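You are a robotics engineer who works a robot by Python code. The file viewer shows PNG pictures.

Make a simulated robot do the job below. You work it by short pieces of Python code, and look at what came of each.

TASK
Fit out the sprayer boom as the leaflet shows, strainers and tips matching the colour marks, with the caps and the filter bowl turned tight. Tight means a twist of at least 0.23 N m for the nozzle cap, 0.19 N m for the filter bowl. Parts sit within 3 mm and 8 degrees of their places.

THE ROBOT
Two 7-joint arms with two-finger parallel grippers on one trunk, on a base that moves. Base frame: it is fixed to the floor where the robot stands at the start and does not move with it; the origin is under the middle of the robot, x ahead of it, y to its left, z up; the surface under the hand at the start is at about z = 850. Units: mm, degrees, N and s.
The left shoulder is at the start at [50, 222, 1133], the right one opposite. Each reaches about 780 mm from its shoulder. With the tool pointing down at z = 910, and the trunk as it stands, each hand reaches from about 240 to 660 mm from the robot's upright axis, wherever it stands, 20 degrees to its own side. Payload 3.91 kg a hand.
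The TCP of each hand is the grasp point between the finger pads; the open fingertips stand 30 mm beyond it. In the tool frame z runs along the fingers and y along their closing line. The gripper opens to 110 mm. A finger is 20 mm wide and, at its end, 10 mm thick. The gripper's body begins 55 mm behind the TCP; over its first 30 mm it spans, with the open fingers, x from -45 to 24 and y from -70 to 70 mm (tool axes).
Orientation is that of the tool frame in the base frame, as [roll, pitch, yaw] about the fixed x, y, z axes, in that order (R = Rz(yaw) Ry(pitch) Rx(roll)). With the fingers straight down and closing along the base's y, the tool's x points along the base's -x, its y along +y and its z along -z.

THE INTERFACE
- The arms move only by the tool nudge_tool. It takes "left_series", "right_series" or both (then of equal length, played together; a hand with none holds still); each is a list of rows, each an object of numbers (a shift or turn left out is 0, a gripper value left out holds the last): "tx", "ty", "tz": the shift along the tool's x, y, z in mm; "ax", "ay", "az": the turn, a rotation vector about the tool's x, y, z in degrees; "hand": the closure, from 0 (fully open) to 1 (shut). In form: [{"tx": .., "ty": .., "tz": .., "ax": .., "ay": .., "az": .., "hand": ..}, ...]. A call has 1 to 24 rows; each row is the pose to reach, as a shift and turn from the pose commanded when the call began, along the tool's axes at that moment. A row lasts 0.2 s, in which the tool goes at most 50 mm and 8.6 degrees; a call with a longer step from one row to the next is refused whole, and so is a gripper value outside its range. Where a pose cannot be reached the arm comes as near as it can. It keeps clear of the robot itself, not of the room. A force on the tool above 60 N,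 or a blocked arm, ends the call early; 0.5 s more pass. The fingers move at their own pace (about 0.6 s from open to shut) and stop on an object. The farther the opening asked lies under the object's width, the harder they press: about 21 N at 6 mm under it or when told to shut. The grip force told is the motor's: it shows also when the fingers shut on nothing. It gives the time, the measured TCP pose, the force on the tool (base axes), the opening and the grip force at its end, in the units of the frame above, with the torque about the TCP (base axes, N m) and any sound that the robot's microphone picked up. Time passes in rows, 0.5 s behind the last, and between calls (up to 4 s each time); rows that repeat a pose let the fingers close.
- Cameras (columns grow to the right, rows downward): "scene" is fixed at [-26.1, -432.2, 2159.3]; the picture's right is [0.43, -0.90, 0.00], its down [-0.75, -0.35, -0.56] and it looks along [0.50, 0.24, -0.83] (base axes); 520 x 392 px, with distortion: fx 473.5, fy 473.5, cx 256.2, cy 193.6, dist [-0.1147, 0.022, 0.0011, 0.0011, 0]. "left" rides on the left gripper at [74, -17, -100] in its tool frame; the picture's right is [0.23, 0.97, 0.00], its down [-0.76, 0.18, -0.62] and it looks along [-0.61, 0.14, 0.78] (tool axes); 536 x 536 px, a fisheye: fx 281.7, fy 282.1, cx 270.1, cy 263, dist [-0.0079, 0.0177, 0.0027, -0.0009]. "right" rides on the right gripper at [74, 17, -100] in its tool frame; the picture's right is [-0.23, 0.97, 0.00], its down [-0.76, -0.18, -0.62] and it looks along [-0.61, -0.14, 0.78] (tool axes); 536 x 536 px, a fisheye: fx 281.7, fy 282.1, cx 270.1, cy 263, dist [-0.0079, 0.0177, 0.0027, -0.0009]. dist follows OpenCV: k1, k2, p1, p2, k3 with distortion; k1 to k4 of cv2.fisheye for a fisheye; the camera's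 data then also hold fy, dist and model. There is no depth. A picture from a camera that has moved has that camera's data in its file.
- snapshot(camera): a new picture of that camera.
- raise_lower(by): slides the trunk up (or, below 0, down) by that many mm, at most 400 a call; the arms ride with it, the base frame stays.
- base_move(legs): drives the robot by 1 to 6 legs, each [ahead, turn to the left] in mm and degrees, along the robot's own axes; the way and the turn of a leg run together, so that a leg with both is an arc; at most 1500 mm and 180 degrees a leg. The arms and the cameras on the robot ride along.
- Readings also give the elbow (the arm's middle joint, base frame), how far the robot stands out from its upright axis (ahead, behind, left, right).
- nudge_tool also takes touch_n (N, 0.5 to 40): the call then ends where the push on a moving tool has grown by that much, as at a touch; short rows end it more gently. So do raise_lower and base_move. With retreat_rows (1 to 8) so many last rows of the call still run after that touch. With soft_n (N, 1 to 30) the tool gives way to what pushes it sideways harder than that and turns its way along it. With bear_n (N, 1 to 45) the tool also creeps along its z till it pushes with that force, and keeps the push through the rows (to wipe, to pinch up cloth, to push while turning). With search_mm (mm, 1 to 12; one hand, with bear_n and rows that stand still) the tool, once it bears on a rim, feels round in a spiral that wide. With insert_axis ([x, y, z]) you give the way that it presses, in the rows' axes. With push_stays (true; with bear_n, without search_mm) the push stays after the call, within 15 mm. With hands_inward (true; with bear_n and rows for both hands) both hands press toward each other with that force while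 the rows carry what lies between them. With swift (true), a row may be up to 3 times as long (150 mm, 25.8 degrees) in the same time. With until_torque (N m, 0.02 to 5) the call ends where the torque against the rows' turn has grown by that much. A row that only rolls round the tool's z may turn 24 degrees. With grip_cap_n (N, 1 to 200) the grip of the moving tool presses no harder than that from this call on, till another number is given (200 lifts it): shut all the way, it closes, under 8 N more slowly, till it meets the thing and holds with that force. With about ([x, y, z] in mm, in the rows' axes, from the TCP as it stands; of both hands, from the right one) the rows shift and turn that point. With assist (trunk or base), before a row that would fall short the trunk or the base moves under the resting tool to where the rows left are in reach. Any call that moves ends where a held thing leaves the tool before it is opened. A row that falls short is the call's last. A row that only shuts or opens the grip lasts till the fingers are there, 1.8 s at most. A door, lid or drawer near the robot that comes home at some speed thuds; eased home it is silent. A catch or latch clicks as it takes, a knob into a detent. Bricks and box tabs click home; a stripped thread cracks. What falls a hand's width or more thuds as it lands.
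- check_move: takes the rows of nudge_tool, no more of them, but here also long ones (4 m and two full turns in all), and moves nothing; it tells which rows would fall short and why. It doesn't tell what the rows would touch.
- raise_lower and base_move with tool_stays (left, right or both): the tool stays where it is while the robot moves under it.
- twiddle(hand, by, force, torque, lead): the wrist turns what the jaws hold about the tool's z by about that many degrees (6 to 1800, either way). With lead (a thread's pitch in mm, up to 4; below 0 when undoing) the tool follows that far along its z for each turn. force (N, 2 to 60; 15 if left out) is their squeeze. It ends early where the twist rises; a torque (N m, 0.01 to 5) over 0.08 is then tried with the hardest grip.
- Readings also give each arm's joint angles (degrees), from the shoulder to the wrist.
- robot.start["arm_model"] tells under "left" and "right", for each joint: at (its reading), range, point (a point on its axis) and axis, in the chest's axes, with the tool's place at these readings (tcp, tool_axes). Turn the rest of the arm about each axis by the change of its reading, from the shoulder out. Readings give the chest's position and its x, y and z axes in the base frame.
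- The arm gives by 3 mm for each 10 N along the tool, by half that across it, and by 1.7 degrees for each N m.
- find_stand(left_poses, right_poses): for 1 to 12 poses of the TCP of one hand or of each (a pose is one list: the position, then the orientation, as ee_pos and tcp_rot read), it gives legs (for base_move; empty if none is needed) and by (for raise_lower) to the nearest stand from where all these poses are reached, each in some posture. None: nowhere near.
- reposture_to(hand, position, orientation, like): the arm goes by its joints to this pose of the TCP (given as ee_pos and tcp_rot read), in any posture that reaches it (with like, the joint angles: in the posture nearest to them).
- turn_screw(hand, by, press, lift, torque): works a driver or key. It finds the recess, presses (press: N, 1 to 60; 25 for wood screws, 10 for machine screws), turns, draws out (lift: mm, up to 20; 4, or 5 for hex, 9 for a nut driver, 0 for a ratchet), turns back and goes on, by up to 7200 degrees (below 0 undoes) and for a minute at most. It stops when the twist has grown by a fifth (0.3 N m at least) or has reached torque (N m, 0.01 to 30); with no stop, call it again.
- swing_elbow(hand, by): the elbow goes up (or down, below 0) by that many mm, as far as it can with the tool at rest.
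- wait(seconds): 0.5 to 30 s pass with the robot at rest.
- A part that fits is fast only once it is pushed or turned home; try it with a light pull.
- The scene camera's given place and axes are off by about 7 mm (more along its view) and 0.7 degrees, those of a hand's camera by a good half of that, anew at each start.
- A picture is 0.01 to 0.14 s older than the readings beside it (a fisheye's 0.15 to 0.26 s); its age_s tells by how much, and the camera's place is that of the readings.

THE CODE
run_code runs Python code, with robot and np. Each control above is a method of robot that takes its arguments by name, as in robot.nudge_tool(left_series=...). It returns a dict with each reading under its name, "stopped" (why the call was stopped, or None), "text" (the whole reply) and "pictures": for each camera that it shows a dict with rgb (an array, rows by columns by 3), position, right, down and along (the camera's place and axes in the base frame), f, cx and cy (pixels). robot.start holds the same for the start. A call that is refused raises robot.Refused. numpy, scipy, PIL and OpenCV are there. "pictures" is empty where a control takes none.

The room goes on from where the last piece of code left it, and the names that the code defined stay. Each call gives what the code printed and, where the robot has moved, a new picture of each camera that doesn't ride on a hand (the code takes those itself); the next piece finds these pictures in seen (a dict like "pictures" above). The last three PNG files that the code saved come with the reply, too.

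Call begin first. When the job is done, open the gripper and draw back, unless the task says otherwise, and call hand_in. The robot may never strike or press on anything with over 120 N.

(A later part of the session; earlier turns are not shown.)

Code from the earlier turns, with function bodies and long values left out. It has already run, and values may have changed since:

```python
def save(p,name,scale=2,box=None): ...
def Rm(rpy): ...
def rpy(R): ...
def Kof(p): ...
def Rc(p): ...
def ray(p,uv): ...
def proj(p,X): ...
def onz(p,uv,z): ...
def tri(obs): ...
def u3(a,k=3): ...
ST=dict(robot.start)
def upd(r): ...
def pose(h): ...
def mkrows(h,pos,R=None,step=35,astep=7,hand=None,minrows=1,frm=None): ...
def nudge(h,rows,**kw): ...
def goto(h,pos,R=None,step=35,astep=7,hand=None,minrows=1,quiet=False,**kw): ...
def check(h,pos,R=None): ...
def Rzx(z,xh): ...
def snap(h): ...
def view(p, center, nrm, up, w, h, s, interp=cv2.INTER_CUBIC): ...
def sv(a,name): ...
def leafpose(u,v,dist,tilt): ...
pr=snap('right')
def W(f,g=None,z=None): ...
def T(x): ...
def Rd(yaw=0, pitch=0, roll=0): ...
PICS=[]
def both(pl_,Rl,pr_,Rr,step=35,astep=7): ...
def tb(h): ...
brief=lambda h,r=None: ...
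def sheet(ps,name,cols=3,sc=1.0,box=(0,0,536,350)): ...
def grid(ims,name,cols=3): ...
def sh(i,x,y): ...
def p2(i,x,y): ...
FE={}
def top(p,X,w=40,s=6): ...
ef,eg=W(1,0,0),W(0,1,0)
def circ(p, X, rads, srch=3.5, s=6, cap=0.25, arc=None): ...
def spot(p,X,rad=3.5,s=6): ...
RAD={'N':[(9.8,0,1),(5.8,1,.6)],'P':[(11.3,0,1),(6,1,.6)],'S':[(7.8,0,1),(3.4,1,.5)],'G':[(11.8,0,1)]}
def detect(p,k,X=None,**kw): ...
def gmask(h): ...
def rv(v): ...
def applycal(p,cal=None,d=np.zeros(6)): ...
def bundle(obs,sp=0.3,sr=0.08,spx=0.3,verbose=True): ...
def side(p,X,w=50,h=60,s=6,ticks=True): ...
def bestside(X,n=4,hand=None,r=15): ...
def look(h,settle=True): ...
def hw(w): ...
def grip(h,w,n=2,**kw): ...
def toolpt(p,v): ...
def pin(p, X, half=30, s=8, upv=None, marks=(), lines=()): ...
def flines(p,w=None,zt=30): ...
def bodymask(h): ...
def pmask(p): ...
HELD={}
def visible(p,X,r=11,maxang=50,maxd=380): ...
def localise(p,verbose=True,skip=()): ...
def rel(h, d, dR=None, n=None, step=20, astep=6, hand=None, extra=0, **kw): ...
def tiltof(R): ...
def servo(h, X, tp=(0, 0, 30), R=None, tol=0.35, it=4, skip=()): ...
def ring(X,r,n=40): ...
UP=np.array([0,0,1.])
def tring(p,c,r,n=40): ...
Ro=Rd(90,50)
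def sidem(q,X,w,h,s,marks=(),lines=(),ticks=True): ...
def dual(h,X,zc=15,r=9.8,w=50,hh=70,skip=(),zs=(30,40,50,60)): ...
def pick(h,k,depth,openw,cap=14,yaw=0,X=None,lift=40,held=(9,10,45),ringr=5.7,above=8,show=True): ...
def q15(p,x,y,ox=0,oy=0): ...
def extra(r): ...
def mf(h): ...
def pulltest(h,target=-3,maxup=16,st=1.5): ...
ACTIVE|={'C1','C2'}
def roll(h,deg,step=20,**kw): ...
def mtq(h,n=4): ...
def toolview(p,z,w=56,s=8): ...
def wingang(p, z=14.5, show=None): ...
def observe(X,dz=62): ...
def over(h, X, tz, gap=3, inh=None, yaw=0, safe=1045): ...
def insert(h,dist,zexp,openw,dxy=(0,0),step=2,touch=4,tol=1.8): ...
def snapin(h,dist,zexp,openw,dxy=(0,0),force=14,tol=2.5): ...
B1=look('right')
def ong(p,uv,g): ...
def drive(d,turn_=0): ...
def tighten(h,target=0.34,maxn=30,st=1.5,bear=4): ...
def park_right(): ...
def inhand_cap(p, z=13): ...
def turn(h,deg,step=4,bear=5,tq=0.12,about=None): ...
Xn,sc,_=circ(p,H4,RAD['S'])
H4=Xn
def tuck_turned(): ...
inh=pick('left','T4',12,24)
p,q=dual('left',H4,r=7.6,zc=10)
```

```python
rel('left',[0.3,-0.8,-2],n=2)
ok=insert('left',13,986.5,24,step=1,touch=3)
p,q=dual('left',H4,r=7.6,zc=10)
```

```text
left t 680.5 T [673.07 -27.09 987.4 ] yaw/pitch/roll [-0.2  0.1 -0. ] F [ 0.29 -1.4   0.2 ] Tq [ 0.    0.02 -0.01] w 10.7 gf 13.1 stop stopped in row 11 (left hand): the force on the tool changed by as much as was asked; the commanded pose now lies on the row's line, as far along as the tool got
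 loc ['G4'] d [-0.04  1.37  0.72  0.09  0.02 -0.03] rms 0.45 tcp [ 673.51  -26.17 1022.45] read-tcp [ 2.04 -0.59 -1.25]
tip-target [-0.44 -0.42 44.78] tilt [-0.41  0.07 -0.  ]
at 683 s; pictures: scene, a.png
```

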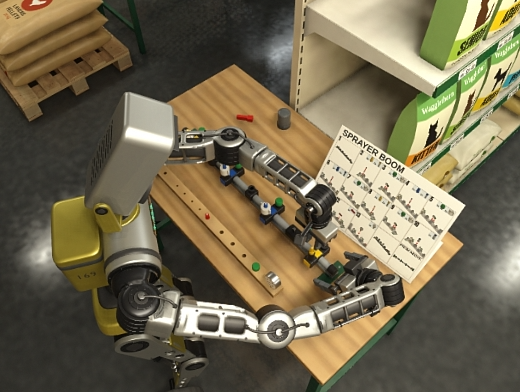

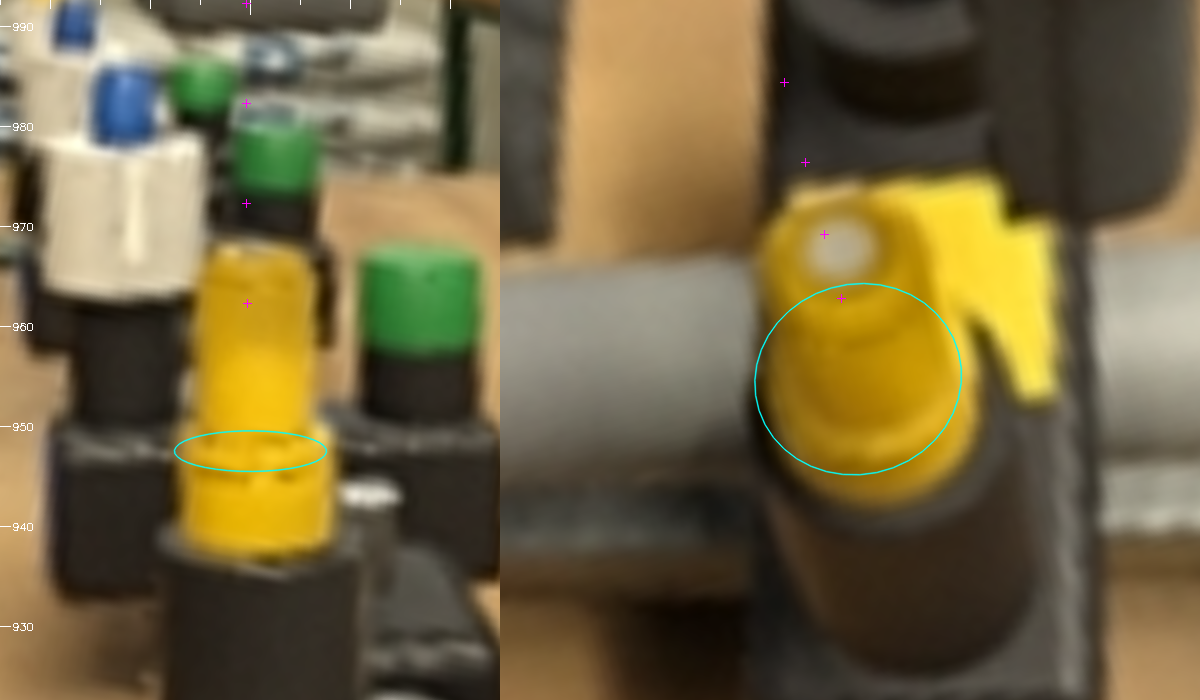

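```python
rel('left',[0,0,45],step=25)
goto('right',W(640,-190,1070),Ro,quiet=True)
goto('left',W(560,75,1040),Rd(),hand=hw(38),quiet=True)
a=localise(look('left'))
GA=W(542.5,-2,905)
ims=[side(p,GA,80,100,5) for p in [B1,PICS[17],PICS[3],a]]
grid(ims,'a.png',4)
grid([top(p,GA+UP*5,80,5) for p in [PICS[17],PICS[5],PICS[7],a]],'b.png',4); save(a,'l.png',1.5)
```

```text
loc ['BR', 'G4', 'T5'] d [-0.05  1.33  0.74  0.04  0.    0.05] rms 0.69 tcp [ 560.06   75.67 1038.05] read-tcp [-1.16 -0.76  0.45]
at 687 s; pictures: scene, a.png, b.png, l.png
```

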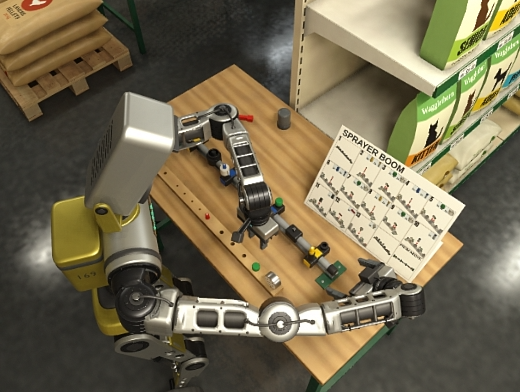

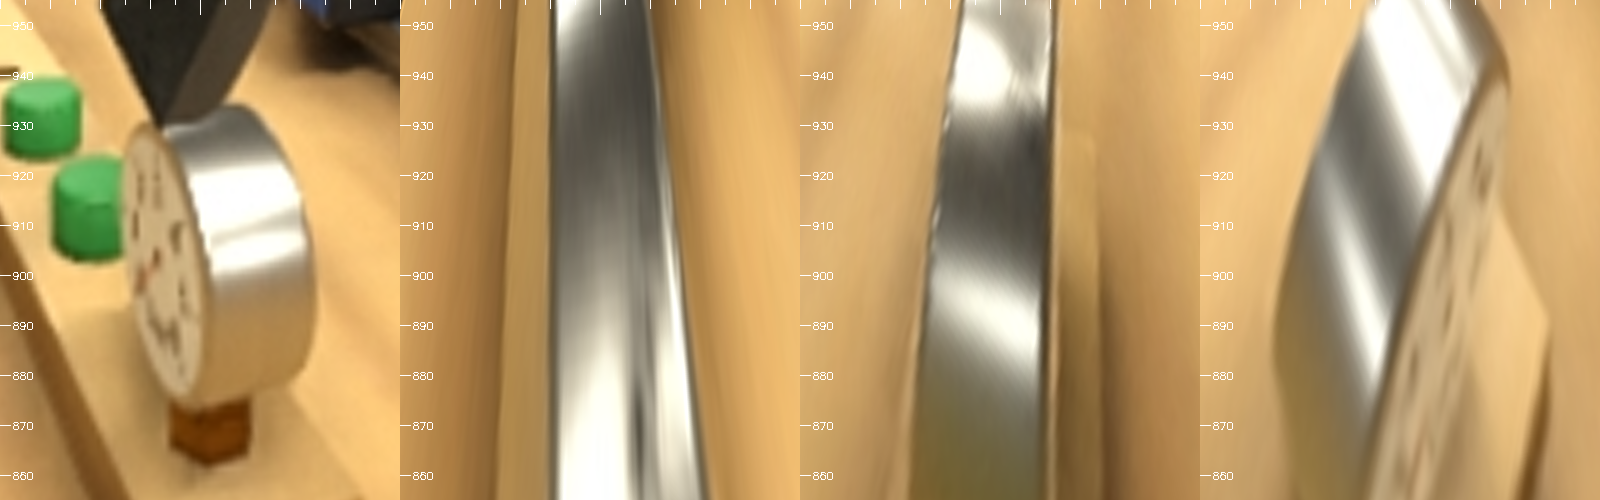

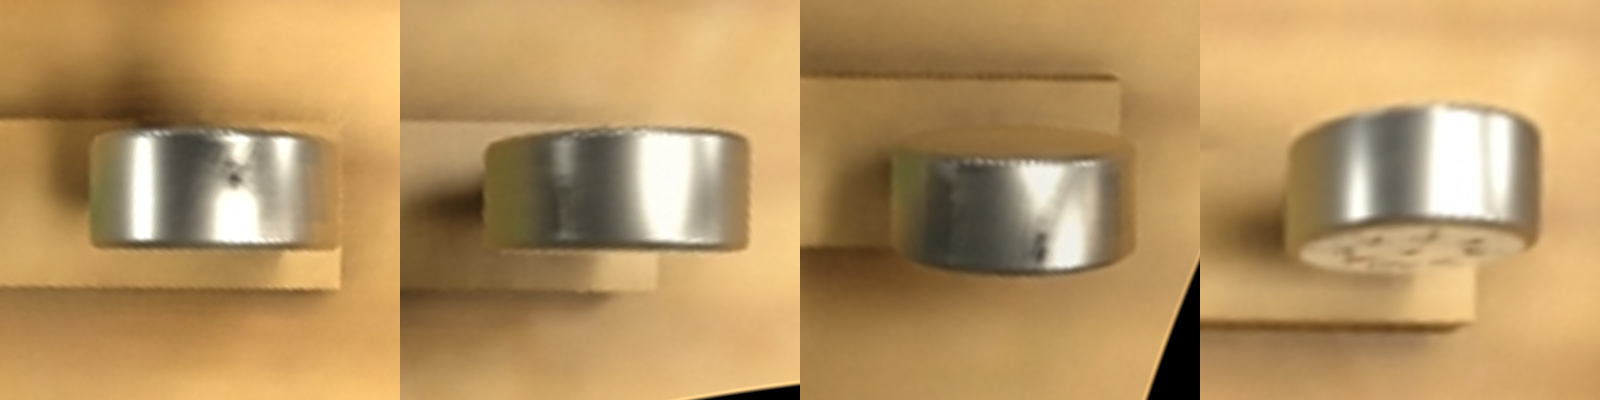

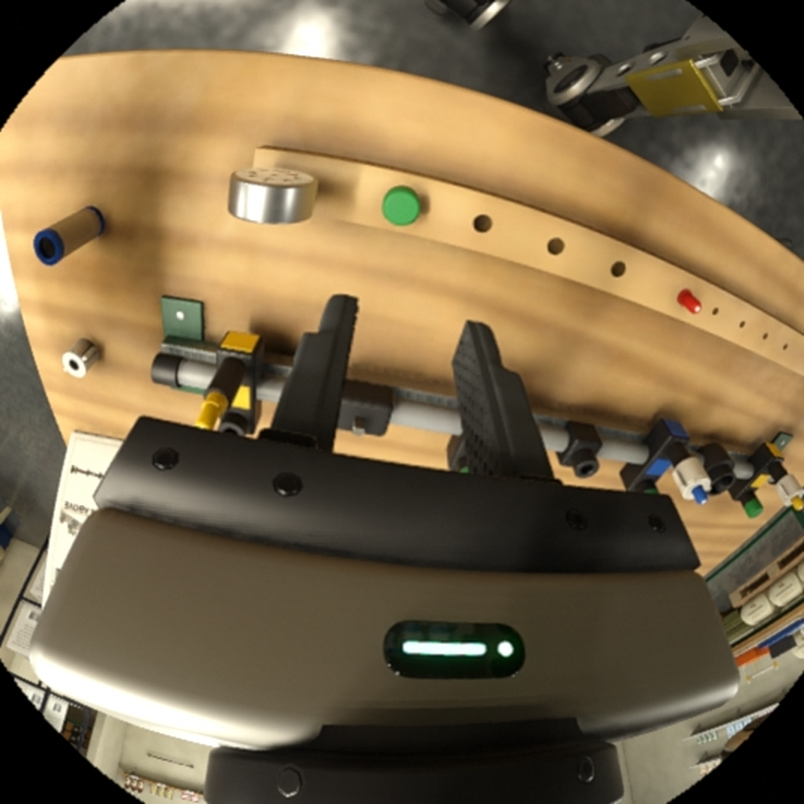

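```python
FE['G4']=W(543.8,69.0,885.3)
inh=pick('left','G4',13,38,cap=200,held=(13,12,48),ringr=11.8)
FE['P4']=W(730.3,-27.3,915)
over('left',FE['P4'],45,inh=inh,safe=1045,gap=4)
print(check('right',W(717,-135,1000),Ro))
goto('right',W(700,-170,1050),Ro,quiet=True)
goto('right',W(705,-135,1000),Ro)
p,q=dual('left',FE['P4'],r=11.3,zc=15)
```

```text
servo 0 n 1 err [-1.62  0.28  0.05] ang 0.41 read-tcp [-0.83 -1.19 -0.25]
 servo 1 n 1 err [-0.4   0.11  0.26] ang 0.14 read-tcp [-1.46 -0.18  0.06]
no features
in hand [ 0.42  0.27 17.32]
left t 694.0 T [543.52  68.89 902.1 ] yaw/pitch/roll [ 0.1 -0.1  0.1] F [-0.08  0.18  0.3 ] Tq [-0.03  0.01 -0.01] w 22.8 gf 20.4 stop None
left t 695.8 T [543.85  69.15 942.9 ] yaw/pitch/roll [ 0.1 -0.1  0.2] F [0.41 0.07 0.2 ] Tq [-0.03  0.01 -0.04] w 22.8 gf 21.0 stop None
no features
 n 1 corr [  1.61  -1.   -10.58] tilt [ 0.04  0.04 -0.05]
right hand would fall short: row 1, 2, 3, 4, 5, 6 (row 1: joint 6 at its end (1 is at the shoulder); short by 3.0 mm and 0.0 degrees; no clear posture reaches the last pose from here; it does with the base 100.0 mm ahead and 0.0 to the left; it does with the tool turned by [-8.0, -18.0, -23.0] degrees about the base axes; with assist the robot looks for a place from which the rows are in reach)
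right t 703.7 T [ 649.61 -181.81 1065.1 ] yaw/pitch/roll [90.1 49.8 -0.1] F [ 0.   0.  -0.1] Tq [0.01 0.01 0.01] w 109.8 gf 0.1 stop None
 loc ['BR'] d [-0.87  1.62 -0.33  0.06  0.02 -0.05] rms 0.22 tcp [729.67 -27.02 964.58] read-tcp [ 1.14 -1.38  1.92]
tip-target [-0.64  0.27 19.58] tilt [ 0.04 -0.02 -0.02]
at 704 s; pictures: scene, b.png, a.png
```

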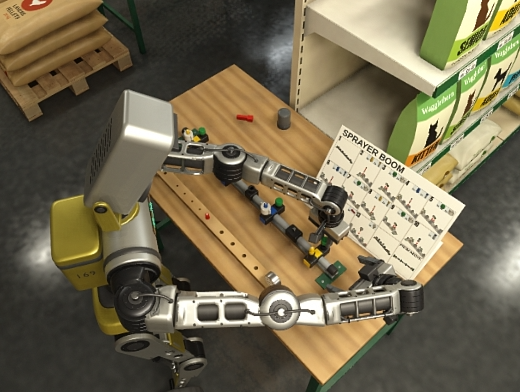

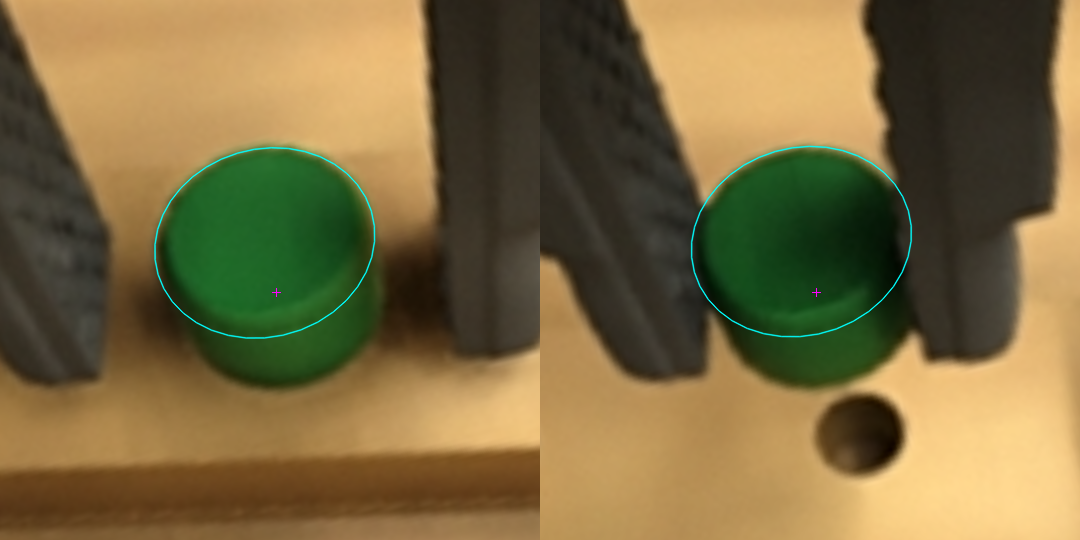

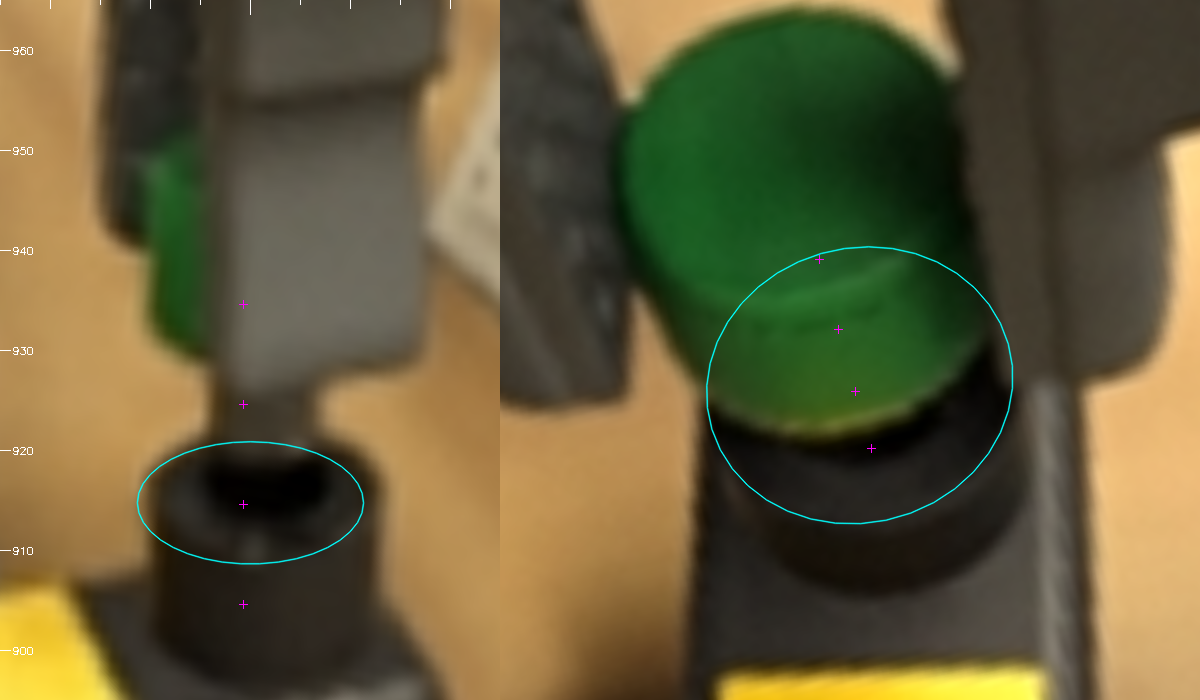

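```python
ok=snapin('left',19,953,38,dxy=(0.1,-0.5)); print(ok)
ACTIVE.discard('P4')
p,q=dual('left',FE['P4'],r=11.3,zc=15)
```

```text
left t 708.2 T [729.87 -27.5  954.  ] yaw/pitch/roll [ 0.1 -0.   0. ] F [-0.06 -0.36 -0.3 ] Tq [ 0.02 -0.   -0.02] w 22.8 gf 21.4 stop stopped in row 13 (left hand): the force on the tool changed by as much as was asked; the commanded pose now lies on the row's line, as far along as the tool got
  >> stopped in row 13 (left hand): the force on the tool changed by as much as was asked; the commanded pose now lies on the row's line, as far along as the tool got
left t 710.4 T [730.17 -27.7  948.6 ] yaw/pitch/roll [ 0.2  0.1 -0. ] F [-1.03  0.86 13.3 ] Tq [0.08 0.06 0.03] w 22.8 gf 21.2 stop None
  >> heard: snap
  up 1.5 F [-0.15  0.23  3.7 ] dz 0.0
  up 3.0 F [-0.07 -0.06  0.67] dz 0.0
  up 4.5 F [ 0.2   0.2  -2.59] dz 0.0
True
 loc ['BR'] d [-1.21 -0.2   0.08 -0.01  0.05 -0.01] rms 0.15 tcp [728.33 -27.02 981.22] read-tcp [ 1.03 -0.82  0.58]
tip-target [-1.94  0.29 36.22] tilt [0.11 0.06 0.03]
at 718 s; pictures: scene, a.png
```

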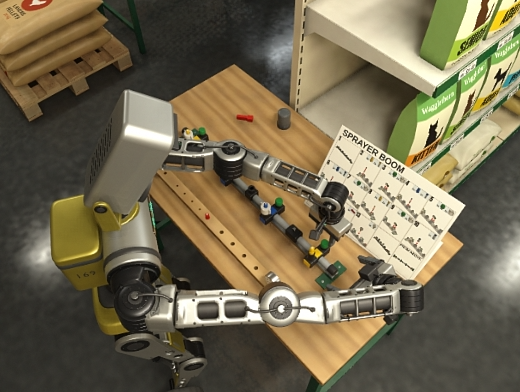

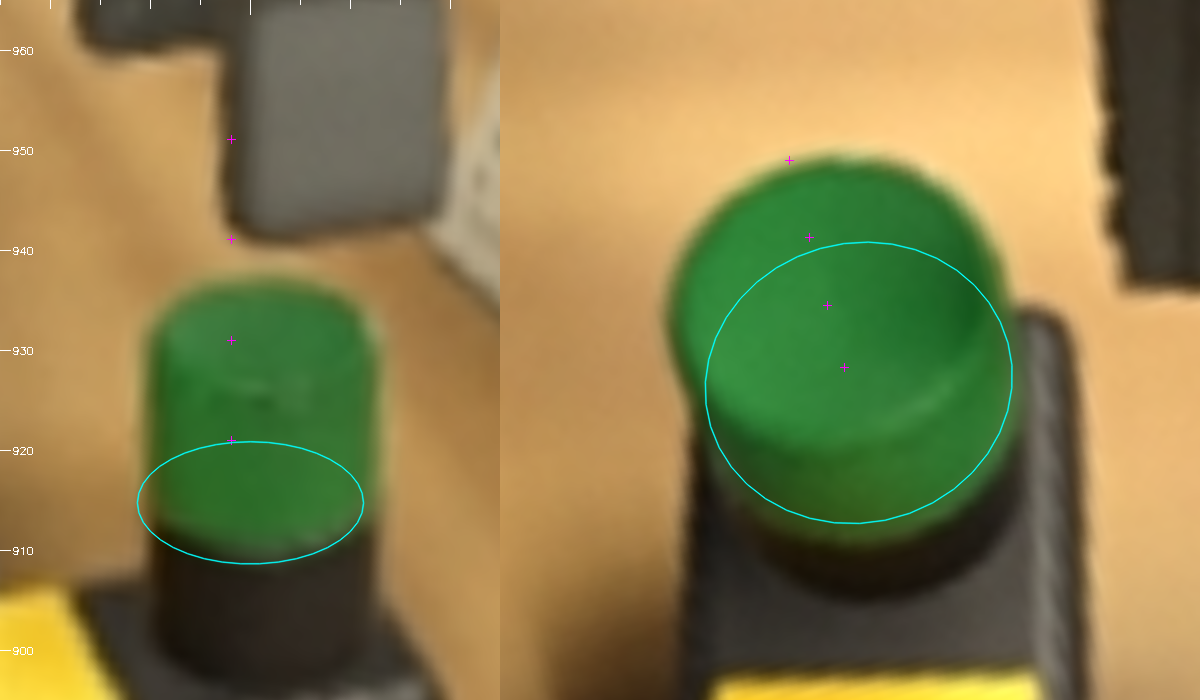

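```python
rel('left',[0,0,80],step=25)
both(W(674,170,1070),Rd(-7),W(530,-160,1080),Rd(45,20))
goto('right',W(520,-200,1080),Rd(0),quiet=True)
drive(0,20)
goto('right',W(640,-200,1040),Rd(0)); c1=look('right')
goto('right',W(735,-220,1000),Rd(0)); c2=look('right')
goto('right',W(680,-140,1020),Rd(-50)); c3=look('right')
sheet([c1,c2,c3],'a.png',2,1.5); print(ST['right_joint angles'])
```

```text
axis [244.18 259.18   0.  ] heading -6.599999999999998
right t 726.1 T [ 640.57 -199.46 1039.6 ] yaw/pitch/roll [-0.2  0.2  0.1] F [ 0.36 -0.06 -0.4 ] Tq [-0.02  0.    0.  ] w 109.8 gf 0.1 stop None
right t 727.6 T [ 735.58 -219.86 1000.1 ] yaw/pitch/roll [ 0.4 -0.3 -0.1] F [ 0.07 -0.41  0.9 ] Tq [ 0.    0.02 -0.02] w 109.8 gf 0.1 stop None
right t 730.2 T [ 681.85 -140.93 1021.1 ] yaw/pitch/roll [-50.2  -0.   -0. ] F [ 0.61 -0.39 -0.4 ] Tq [ 0.03 -0.03 -0.01] w 109.8 gf 0.1 stop None
[71.0, 57.5, -63.6, 88.8, 79.6, -99.8, 71.6]
at 731 s; pictures: scene, a.png
```

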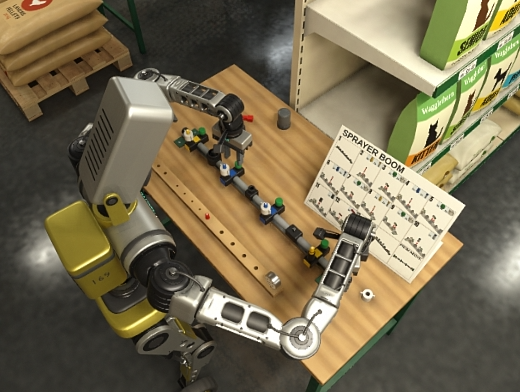

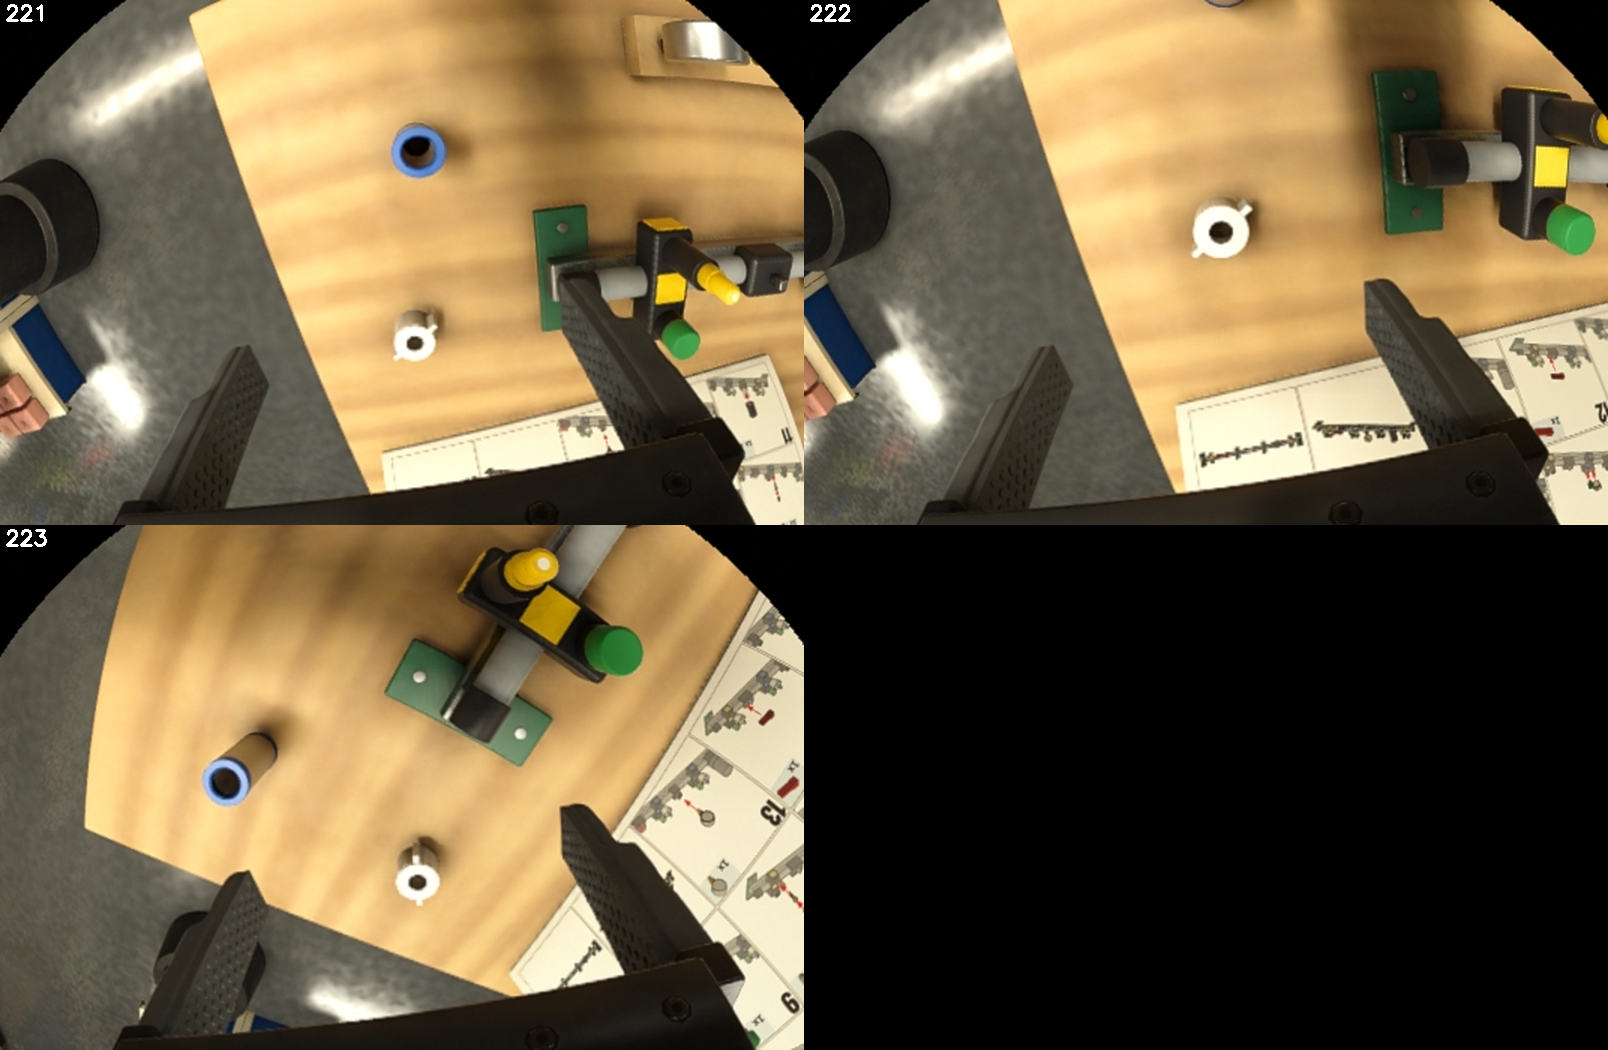

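```python
X,e=tri([q15(c1,414,344),q15(c2,1221,232,804),q15(c3,417,883,0,525)]);print(T(X),e);FE['C4']=X
X,e=tri([q15(c1,419,151),q15(c3,226,782,0,525),(pr,u3([366,319],2))]);print(T(X),e);FE['F']=X
RAD['F']=[(13,0,1),(8.3,0,1)]
ims=[]
for k,ps in(('C4',(c1,c2,c3)),('F',(c1,c3,PICS[15]))):
    ob=[]
    for p in ps:
        Xn,sc,_=detect(p,k); ob.append((p,proj(p,Xn)[0])); ims.append(top(p,Xn,56,7))
    X,e=tri(ob); print(k,T(X),e); FE[k]=X
    ims.append(side(PICS[3] if k=='F' else c3,FE[k]-UP*25,56,56,7))
grid(ims,'a.png',4)
```

```text
[ 728.67 -212.4   873.57] [array([ 0.5, -0.3]), array([-0.9, -1. ]), array([0.8, 0.6])]
[ 591.72 -181.21  905.23] [array([-2. , -0.4]), array([-0.5,  0.6]), array([1.6, 0.7])]
C4 [ 728.95 -212.48  872.21] [array([ 0.3, -0.1]), array([-0.6, -1.1]), array([0.9, 0.6])]
F [ 592.08 -179.87  909.03] [array([ 0.6, -0.4]), array([-0.9,  1. ]), array([0.6, 0.3])]
at 731 s; pictures: a.png
```

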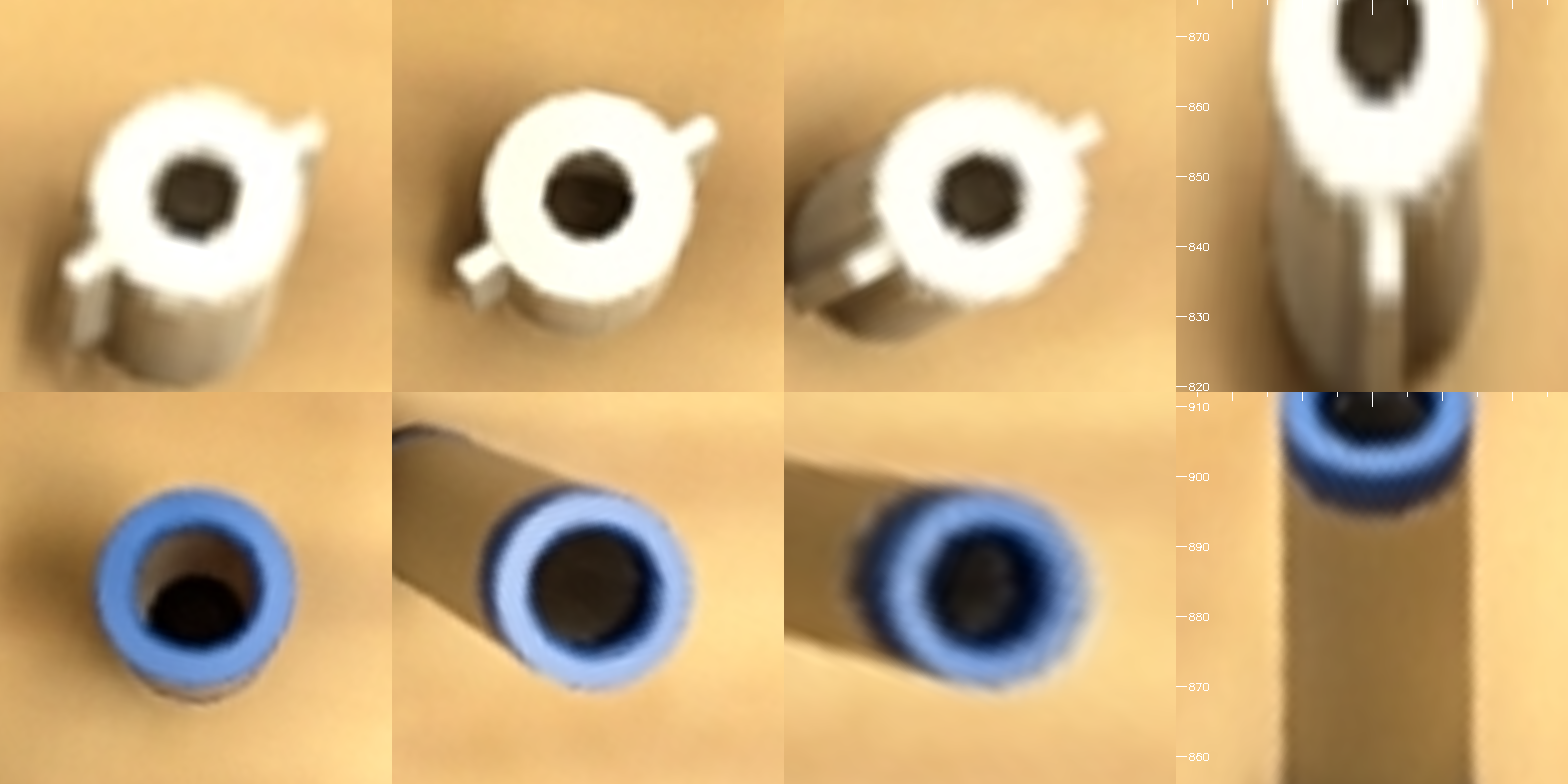

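```python
FE['C4']=onz(c2,proj(c2,FE['C4']),875.9)[0]; ACTIVE.add('C4')
RAD['F']=[(14,0,1),(8.8,0,1)]
goto('right',W(729,-212,1020),Rd(20),quiet=True,hand=hw(50))
goto('right',W(729,-212,1000),Rd(87.5),quiet=True)
inh=pick('right','C4',17,50,cap=200,yaw=87.5,held=(22,12,40),ringr=15)
inh,sc=inhand_cap(PICS[-1]); print(inh,sc)
sv(toolview(PICS[-1],13),'a.png')
print(ST['right_joint angles'],ST['left_joint angles'])
print(check('left',W(687,100,1020),Rd(-90,50)))
```

```text
servo 0 n 1 err [-0.41  1.16 -0.27] ang 0.42 read-tcp [-0.79  0.23 -0.37]
 servo 1 n 1 err [-0.39 -0.89  1.1 ] ang 0.31 read-tcp [-0.87 -0.94  1.  ]
 servo 2 n 1 err [ 1.02  1.36 -1.19] ang 0.13 read-tcp [ 0.95  1.02 -1.29]
no features
in hand [ 1.12  0.1  13.61]
right t 743.7 T [ 728.03 -211.93  889.3 ] yaw/pitch/roll [87.5 -0.   0. ] F [-1.11 -0.71 -0.4 ] Tq [-0.02  0.01  0.01] w 28.4 gf 21.2 stop None
right t 745.6 T [ 728.94 -212.73  929.5 ] yaw/pitch/roll [87.5 -0.   0. ] F [-0.26  1.09  0.2 ] Tq [ 0.03 -0.03 -0.02] w 28.4 gf 21.2 stop None
no features
[-0.4   0.35 13.  ] 1.8205389148905982
[69.1, 49.2, -70.8, 59.3, 76.8, -85.7, -85.8] [88.8, 33.3, -79.7, 103.2, -88.5, 99.6, -90.9]
left hand would fall short: row 6 (row 6: joint 7 at its end (1 is at the shoulder); short by 31.0 mm and 15.0 degrees; another posture of the arm reaches the last pose; with assist the robot looks for a place from which the rows are in reach)
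at 746 s; pictures: scene, b.png, a.png
```

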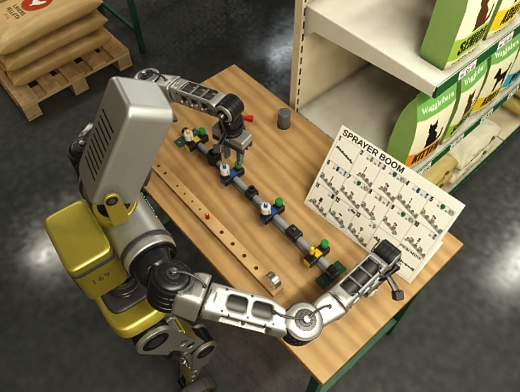

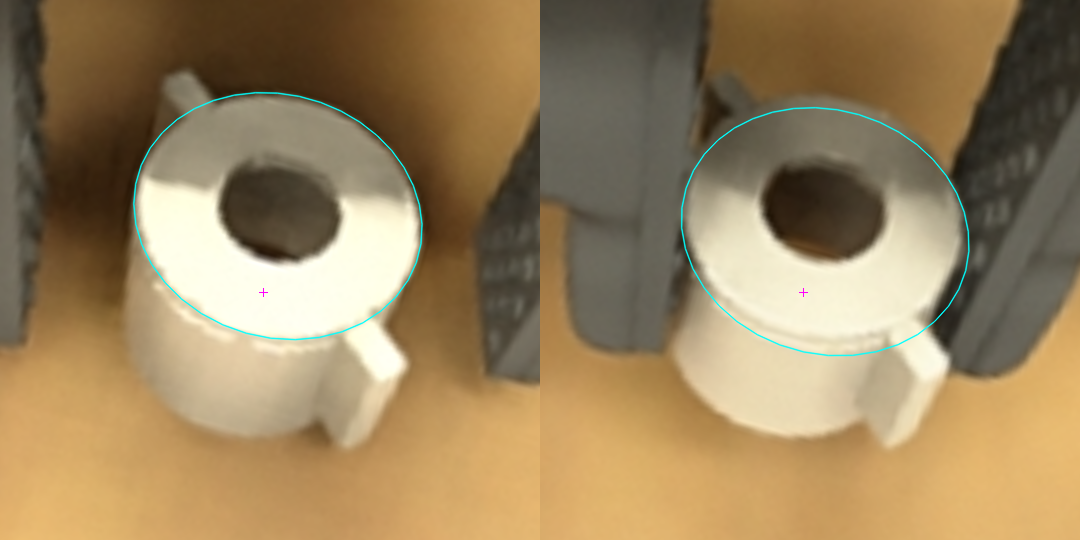

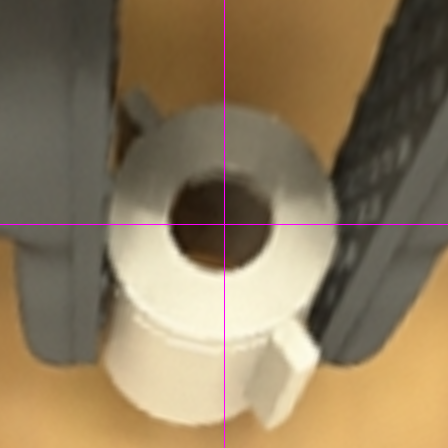

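```python
inh=np.array([-0.3,0.3,13])
rel('right',[0,0,130],step=30)
goto('right',W(680,-60,1060),Rd(87.5),quiet=True)
r=roll('right',-92.5);extra(r); tb('right')
p=localise(look('right'))
TN4=W(674,-26.7,968.6); Xn,sc,vis=spot(p,TN4); print(T(Xn),sc); 
Rl=Rd(-70,50); pl_=TN4-W(np.cos(np.radians(-70)),np.sin(np.radians(-70)),0)*125; pl_[2]=1015
print(T(pl_),check('left',pl_,Rl))
sv(pin(p,TN4,40,8,lines=[ring(TN4,5.7)]),'a.png')
```

```text
right t 750.6 T [ 681.1   -61.15 1058.2 ] yaw/pitch/roll [179.7   0.1   0.1] F [1.03 0.89 0.1 ] Tq [0.01 0.   0.03] w 28.4 gf 21.1 stop None
 loc ['BR'] d [-1.41  0.07  0.4   0.    0.09 -0.01] rms 0.50 tcp [ 678.3   -59.65 1058.19] read-tcp [ 2.67 -1.45  0.01]
[673.   -26.23 968.6 ] 1.211865420971028
[ 631.25   90.76 1015.  ] every row is in reach
at 751 s; pictures: scene, a.png
```

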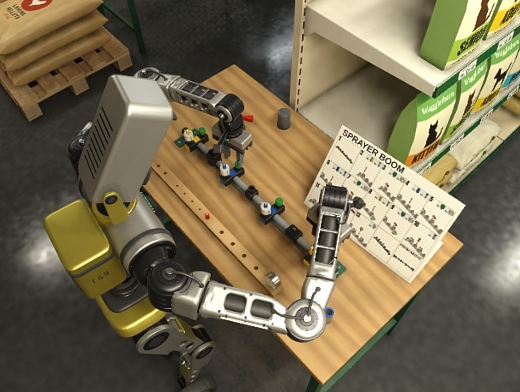

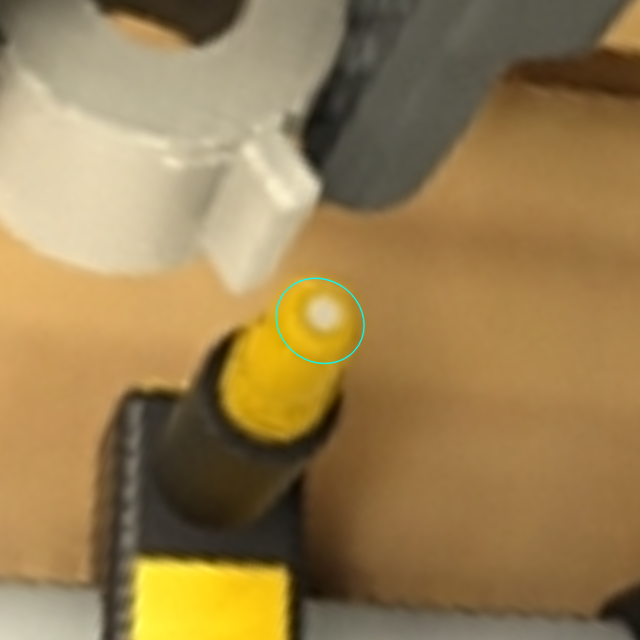

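```python
ACTIVE.discard('BR')
goto('right',TN4+UP*70,Rd(180),step=15,quiet=True)
goto('right',TN4+UP*46,Rd(180),step=8,quiet=True)
goto('left',pl_+UP*50+eg*40,Rl,hand=0,quiet=True); goto('left',pl_,Rl)
p,q=dual('right',TN4-UP*2,r=5.7,zc=0)
sv(toolview(p,TN4[2]*0+p['tcp2'][2]-938.8,60,10),'b.png')
```

```text
left t 757.2 T [ 630.85   90.69 1014.9 ] yaw/pitch/roll [-70.1  50.    0.1] F [-0.25  1.31  0.5 ] Tq [ 0.01  0.04 -0.02] w 109.9 gf 0.0 stop None
no features
tip-target [ 0.29  1.58 18.02] tilt [-179.77    0.07    0.23]
at 758 s; pictures: scene, a.png, b.png
```

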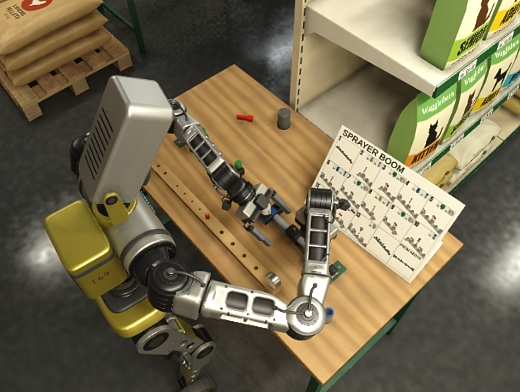

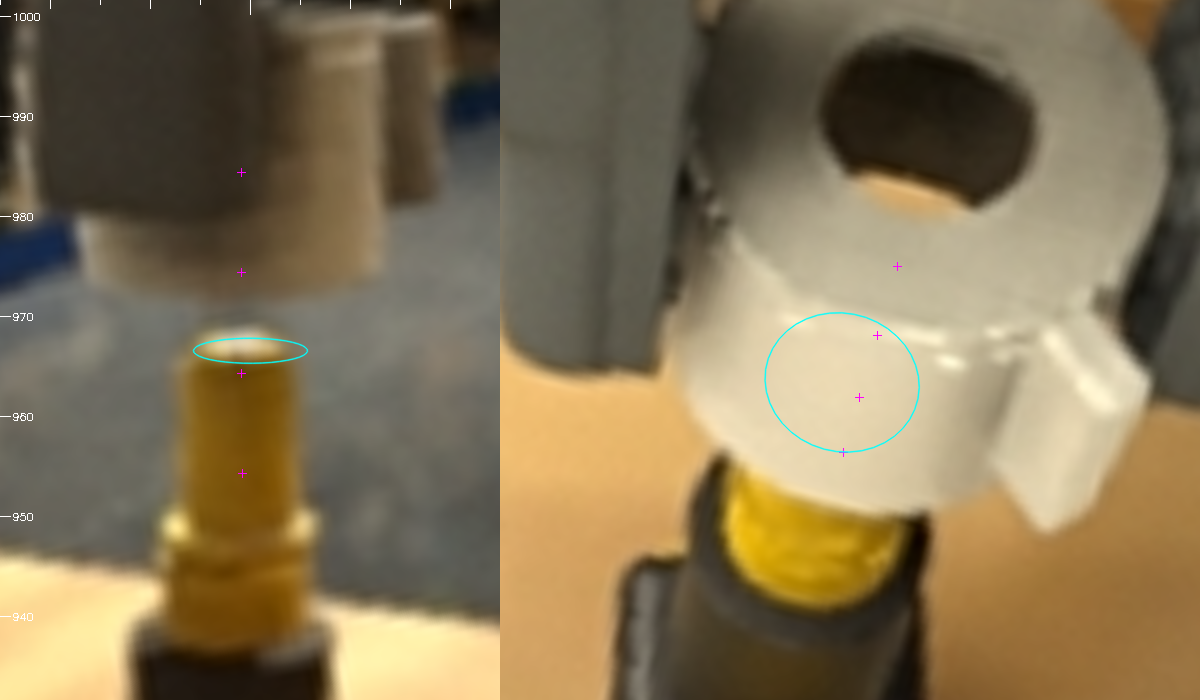

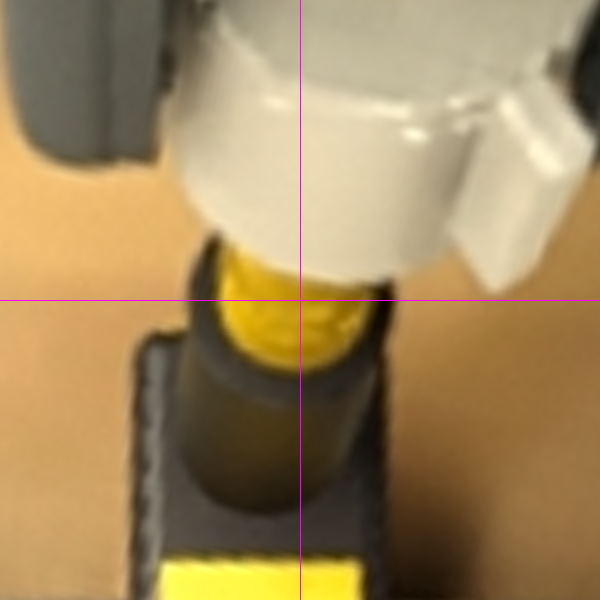

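```python
r=rel('right',[-0.2,-0.6,-4],n=2,touch_n=3)
r=rel('right',[0,0,-18],step=2,touch_n=3);tb('right')
if not r['stopped']: r=rel('right',[0,0,-18],step=1.2,touch_n=3);tb('right')
p,q=dual('right',TN4-UP*10,r=5.7,zc=0)
goto('left',pl_+UP*50+eg*90,Rl,quiet=True)
if not r['stopped']:
    r=turn('right',33,step=5,bear=None,tq=0.1)
    r=rel('right',[0,0,-12],step=0.8,touch_n=3);tb('right')
```

```text
right t 760.8 T [674.55 -27.97 991.8 ] yaw/pitch/roll [-179.9    0.1    0.3] F [0.14 0.17 0.1 ] Tq [-0.02  0.01 -0.02] w 28.4 gf 21.3 stop None
right t 764.4 T [674.01 -27.   974.5 ] yaw/pitch/roll [-179.9    0.1    0.2] F [0.44 0.74 0.6 ] Tq [-0.04 -0.02 -0.02] w 28.4 gf 21.3 stop None
no features
tip-target [  1.11   0.44 -14.13] tilt [-179.83    0.1     0.22]
right t 767.6 T [674.07 -26.87 974.7 ] yaw/pitch/roll [147.   -0.1   0.2] F [ 0.32 -0.73 -0.8 ] Tq [-0.01 -0.01 -0.02] w 28.4 gf 21.0 stop None
right t 770.2 T [675.37 -27.6  968.5 ] yaw/pitch/roll [147.1  -0.1   0.1] F [-0.68 -0.19  1.2 ] Tq [ 0.   -0.03  0.02] w 28.4 gf 21.4 stop stopped in row 11 (right hand): the force on the tool changed by as much as was asked; the commanded pose now lies on the row's line, as far along as the tool got
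at 770 s; pictures: scene, a.png
```

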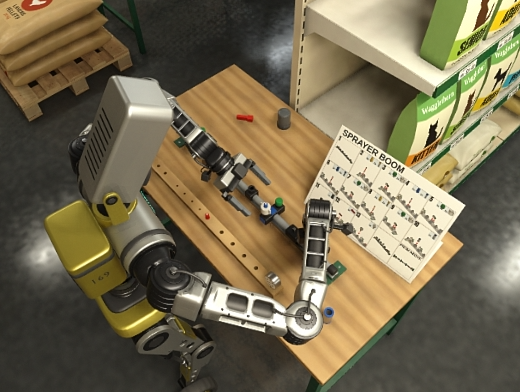

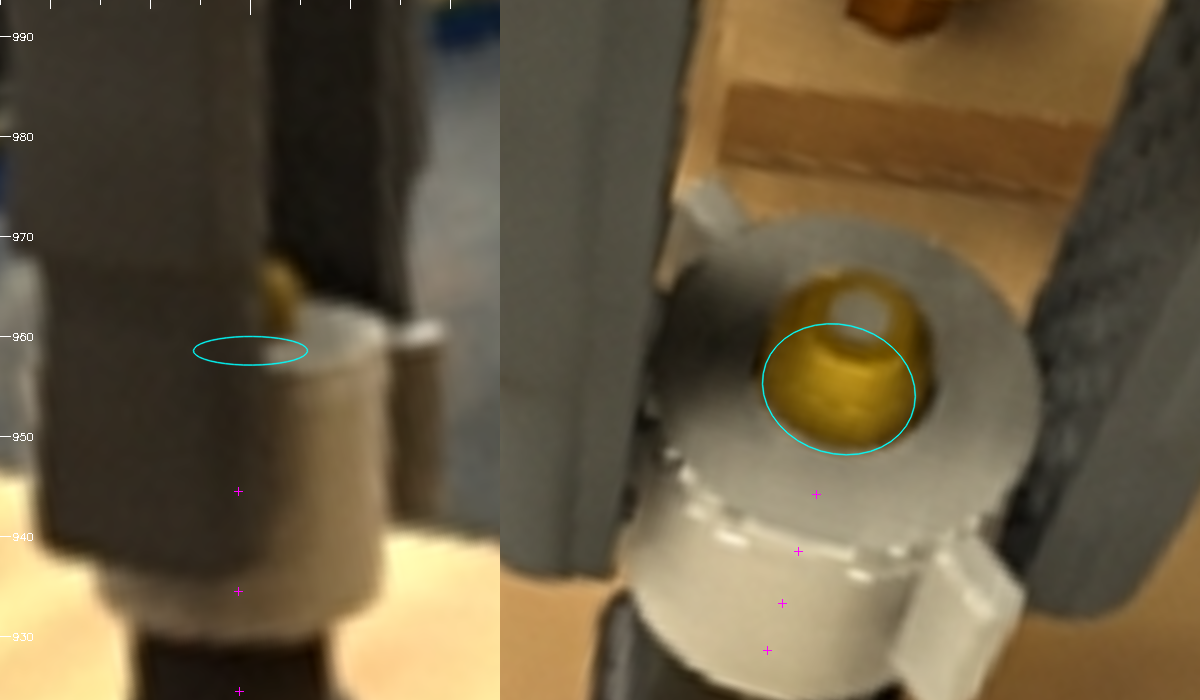

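```python
r=turn('right',60,step=4)
if not r['stopped']: r=turn('right',24,step=2,tq=0.16)
ims=[toolview(look('right'),14)]
t=tighten('right',target=0.33)
ims.append(toolview(look('right'),14)); grid(ims,'a.png',2)
```

```text
right t 773.6 T [674.11 -27.72 966.7 ] yaw/pitch/roll [87.4 -0.5  0.2] F [ 0.98 -1.97  4.5 ] Tq [-0.03  0.12  0.03] w 28.4 gf 20.9 stop None
right t 777.4 T [674.11 -27.72 966.3 ] yaw/pitch/roll [68.9 -0.3  0.1] F [ 0.03 -0.31  0.5 ] Tq [ 0.02  0.01 -0.17] w 28.4 gf 20.6 stop stopped in row 10 (right hand): the torque grew by the amount asked; the commanded pose is now the measured one
  >> stopped in row 10 (right hand): the torque grew by the amount asked; the commanded pose is now the measured one
[(68.3, 0.21, 0.2), (67.2, 0.21, 0.2), (65.3, 0.22, 0.17), (64.1, 0.24, 0.24), (62.6, 0.26, 0.19), (61.3, 0.25, 0.23), (59.6, 0.25, 0.24), (58.2, 0.25, 0.24), (56.5, 0.33, 0.29), (55.3, 0.4, 0.34)]
right t 798.1 T [675.57 -27.3  966.7 ] yaw/pitch/roll [55.3 -0.2 -0. ] F [ 0.23 -0.77  3.6 ] Tq [-0.04  0.04  0.33] w 28.6 gf 20.5 stop None
at 799 s; pictures: scene, a.png
```

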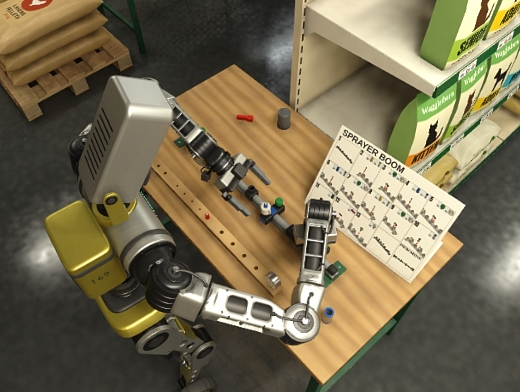

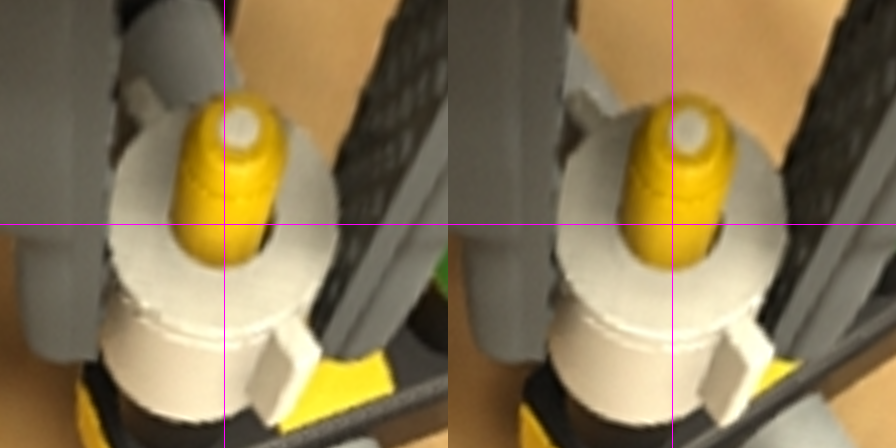

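```python
grip('right',50,n=2); HELD.pop('right',None)
rel('right',[0,0,60],step=10)
goto('right',W(640,-120,1045),Rd(0),quiet=True)
q=look('left')
im0=sidem(q,TN4-UP*20,60,70,8)
goto('left',W(700,400,1060),Rd(0),quiet=True)
goto('left',W(760,480,1030),Rd(0),quiet=True); f1=look('left')
goto('left',W(700,470,1020),Rd(0),quiet=True); f2=look('left')
FH=W(708.2,472.4,920)
ims=[top(p,FH,64,6) for p in(f1,f2,PICS[0],PICS[6],PICS[14],PICS[18],PICS[8],PICS[12])]
grid(ims,'a.png',4)
sp=[p for p in PICS if p['hand']=='right' and abs(T(p['tcp'])[1]-470)<15]
sv(np.hstack([im0,side(sp[0],FH-UP*10,70,70,8),side(sp[-1],FH-UP*10,70,70,8)]),'b.png')
```

```text
at 810 s; pictures: scene, a.png, b.png
```

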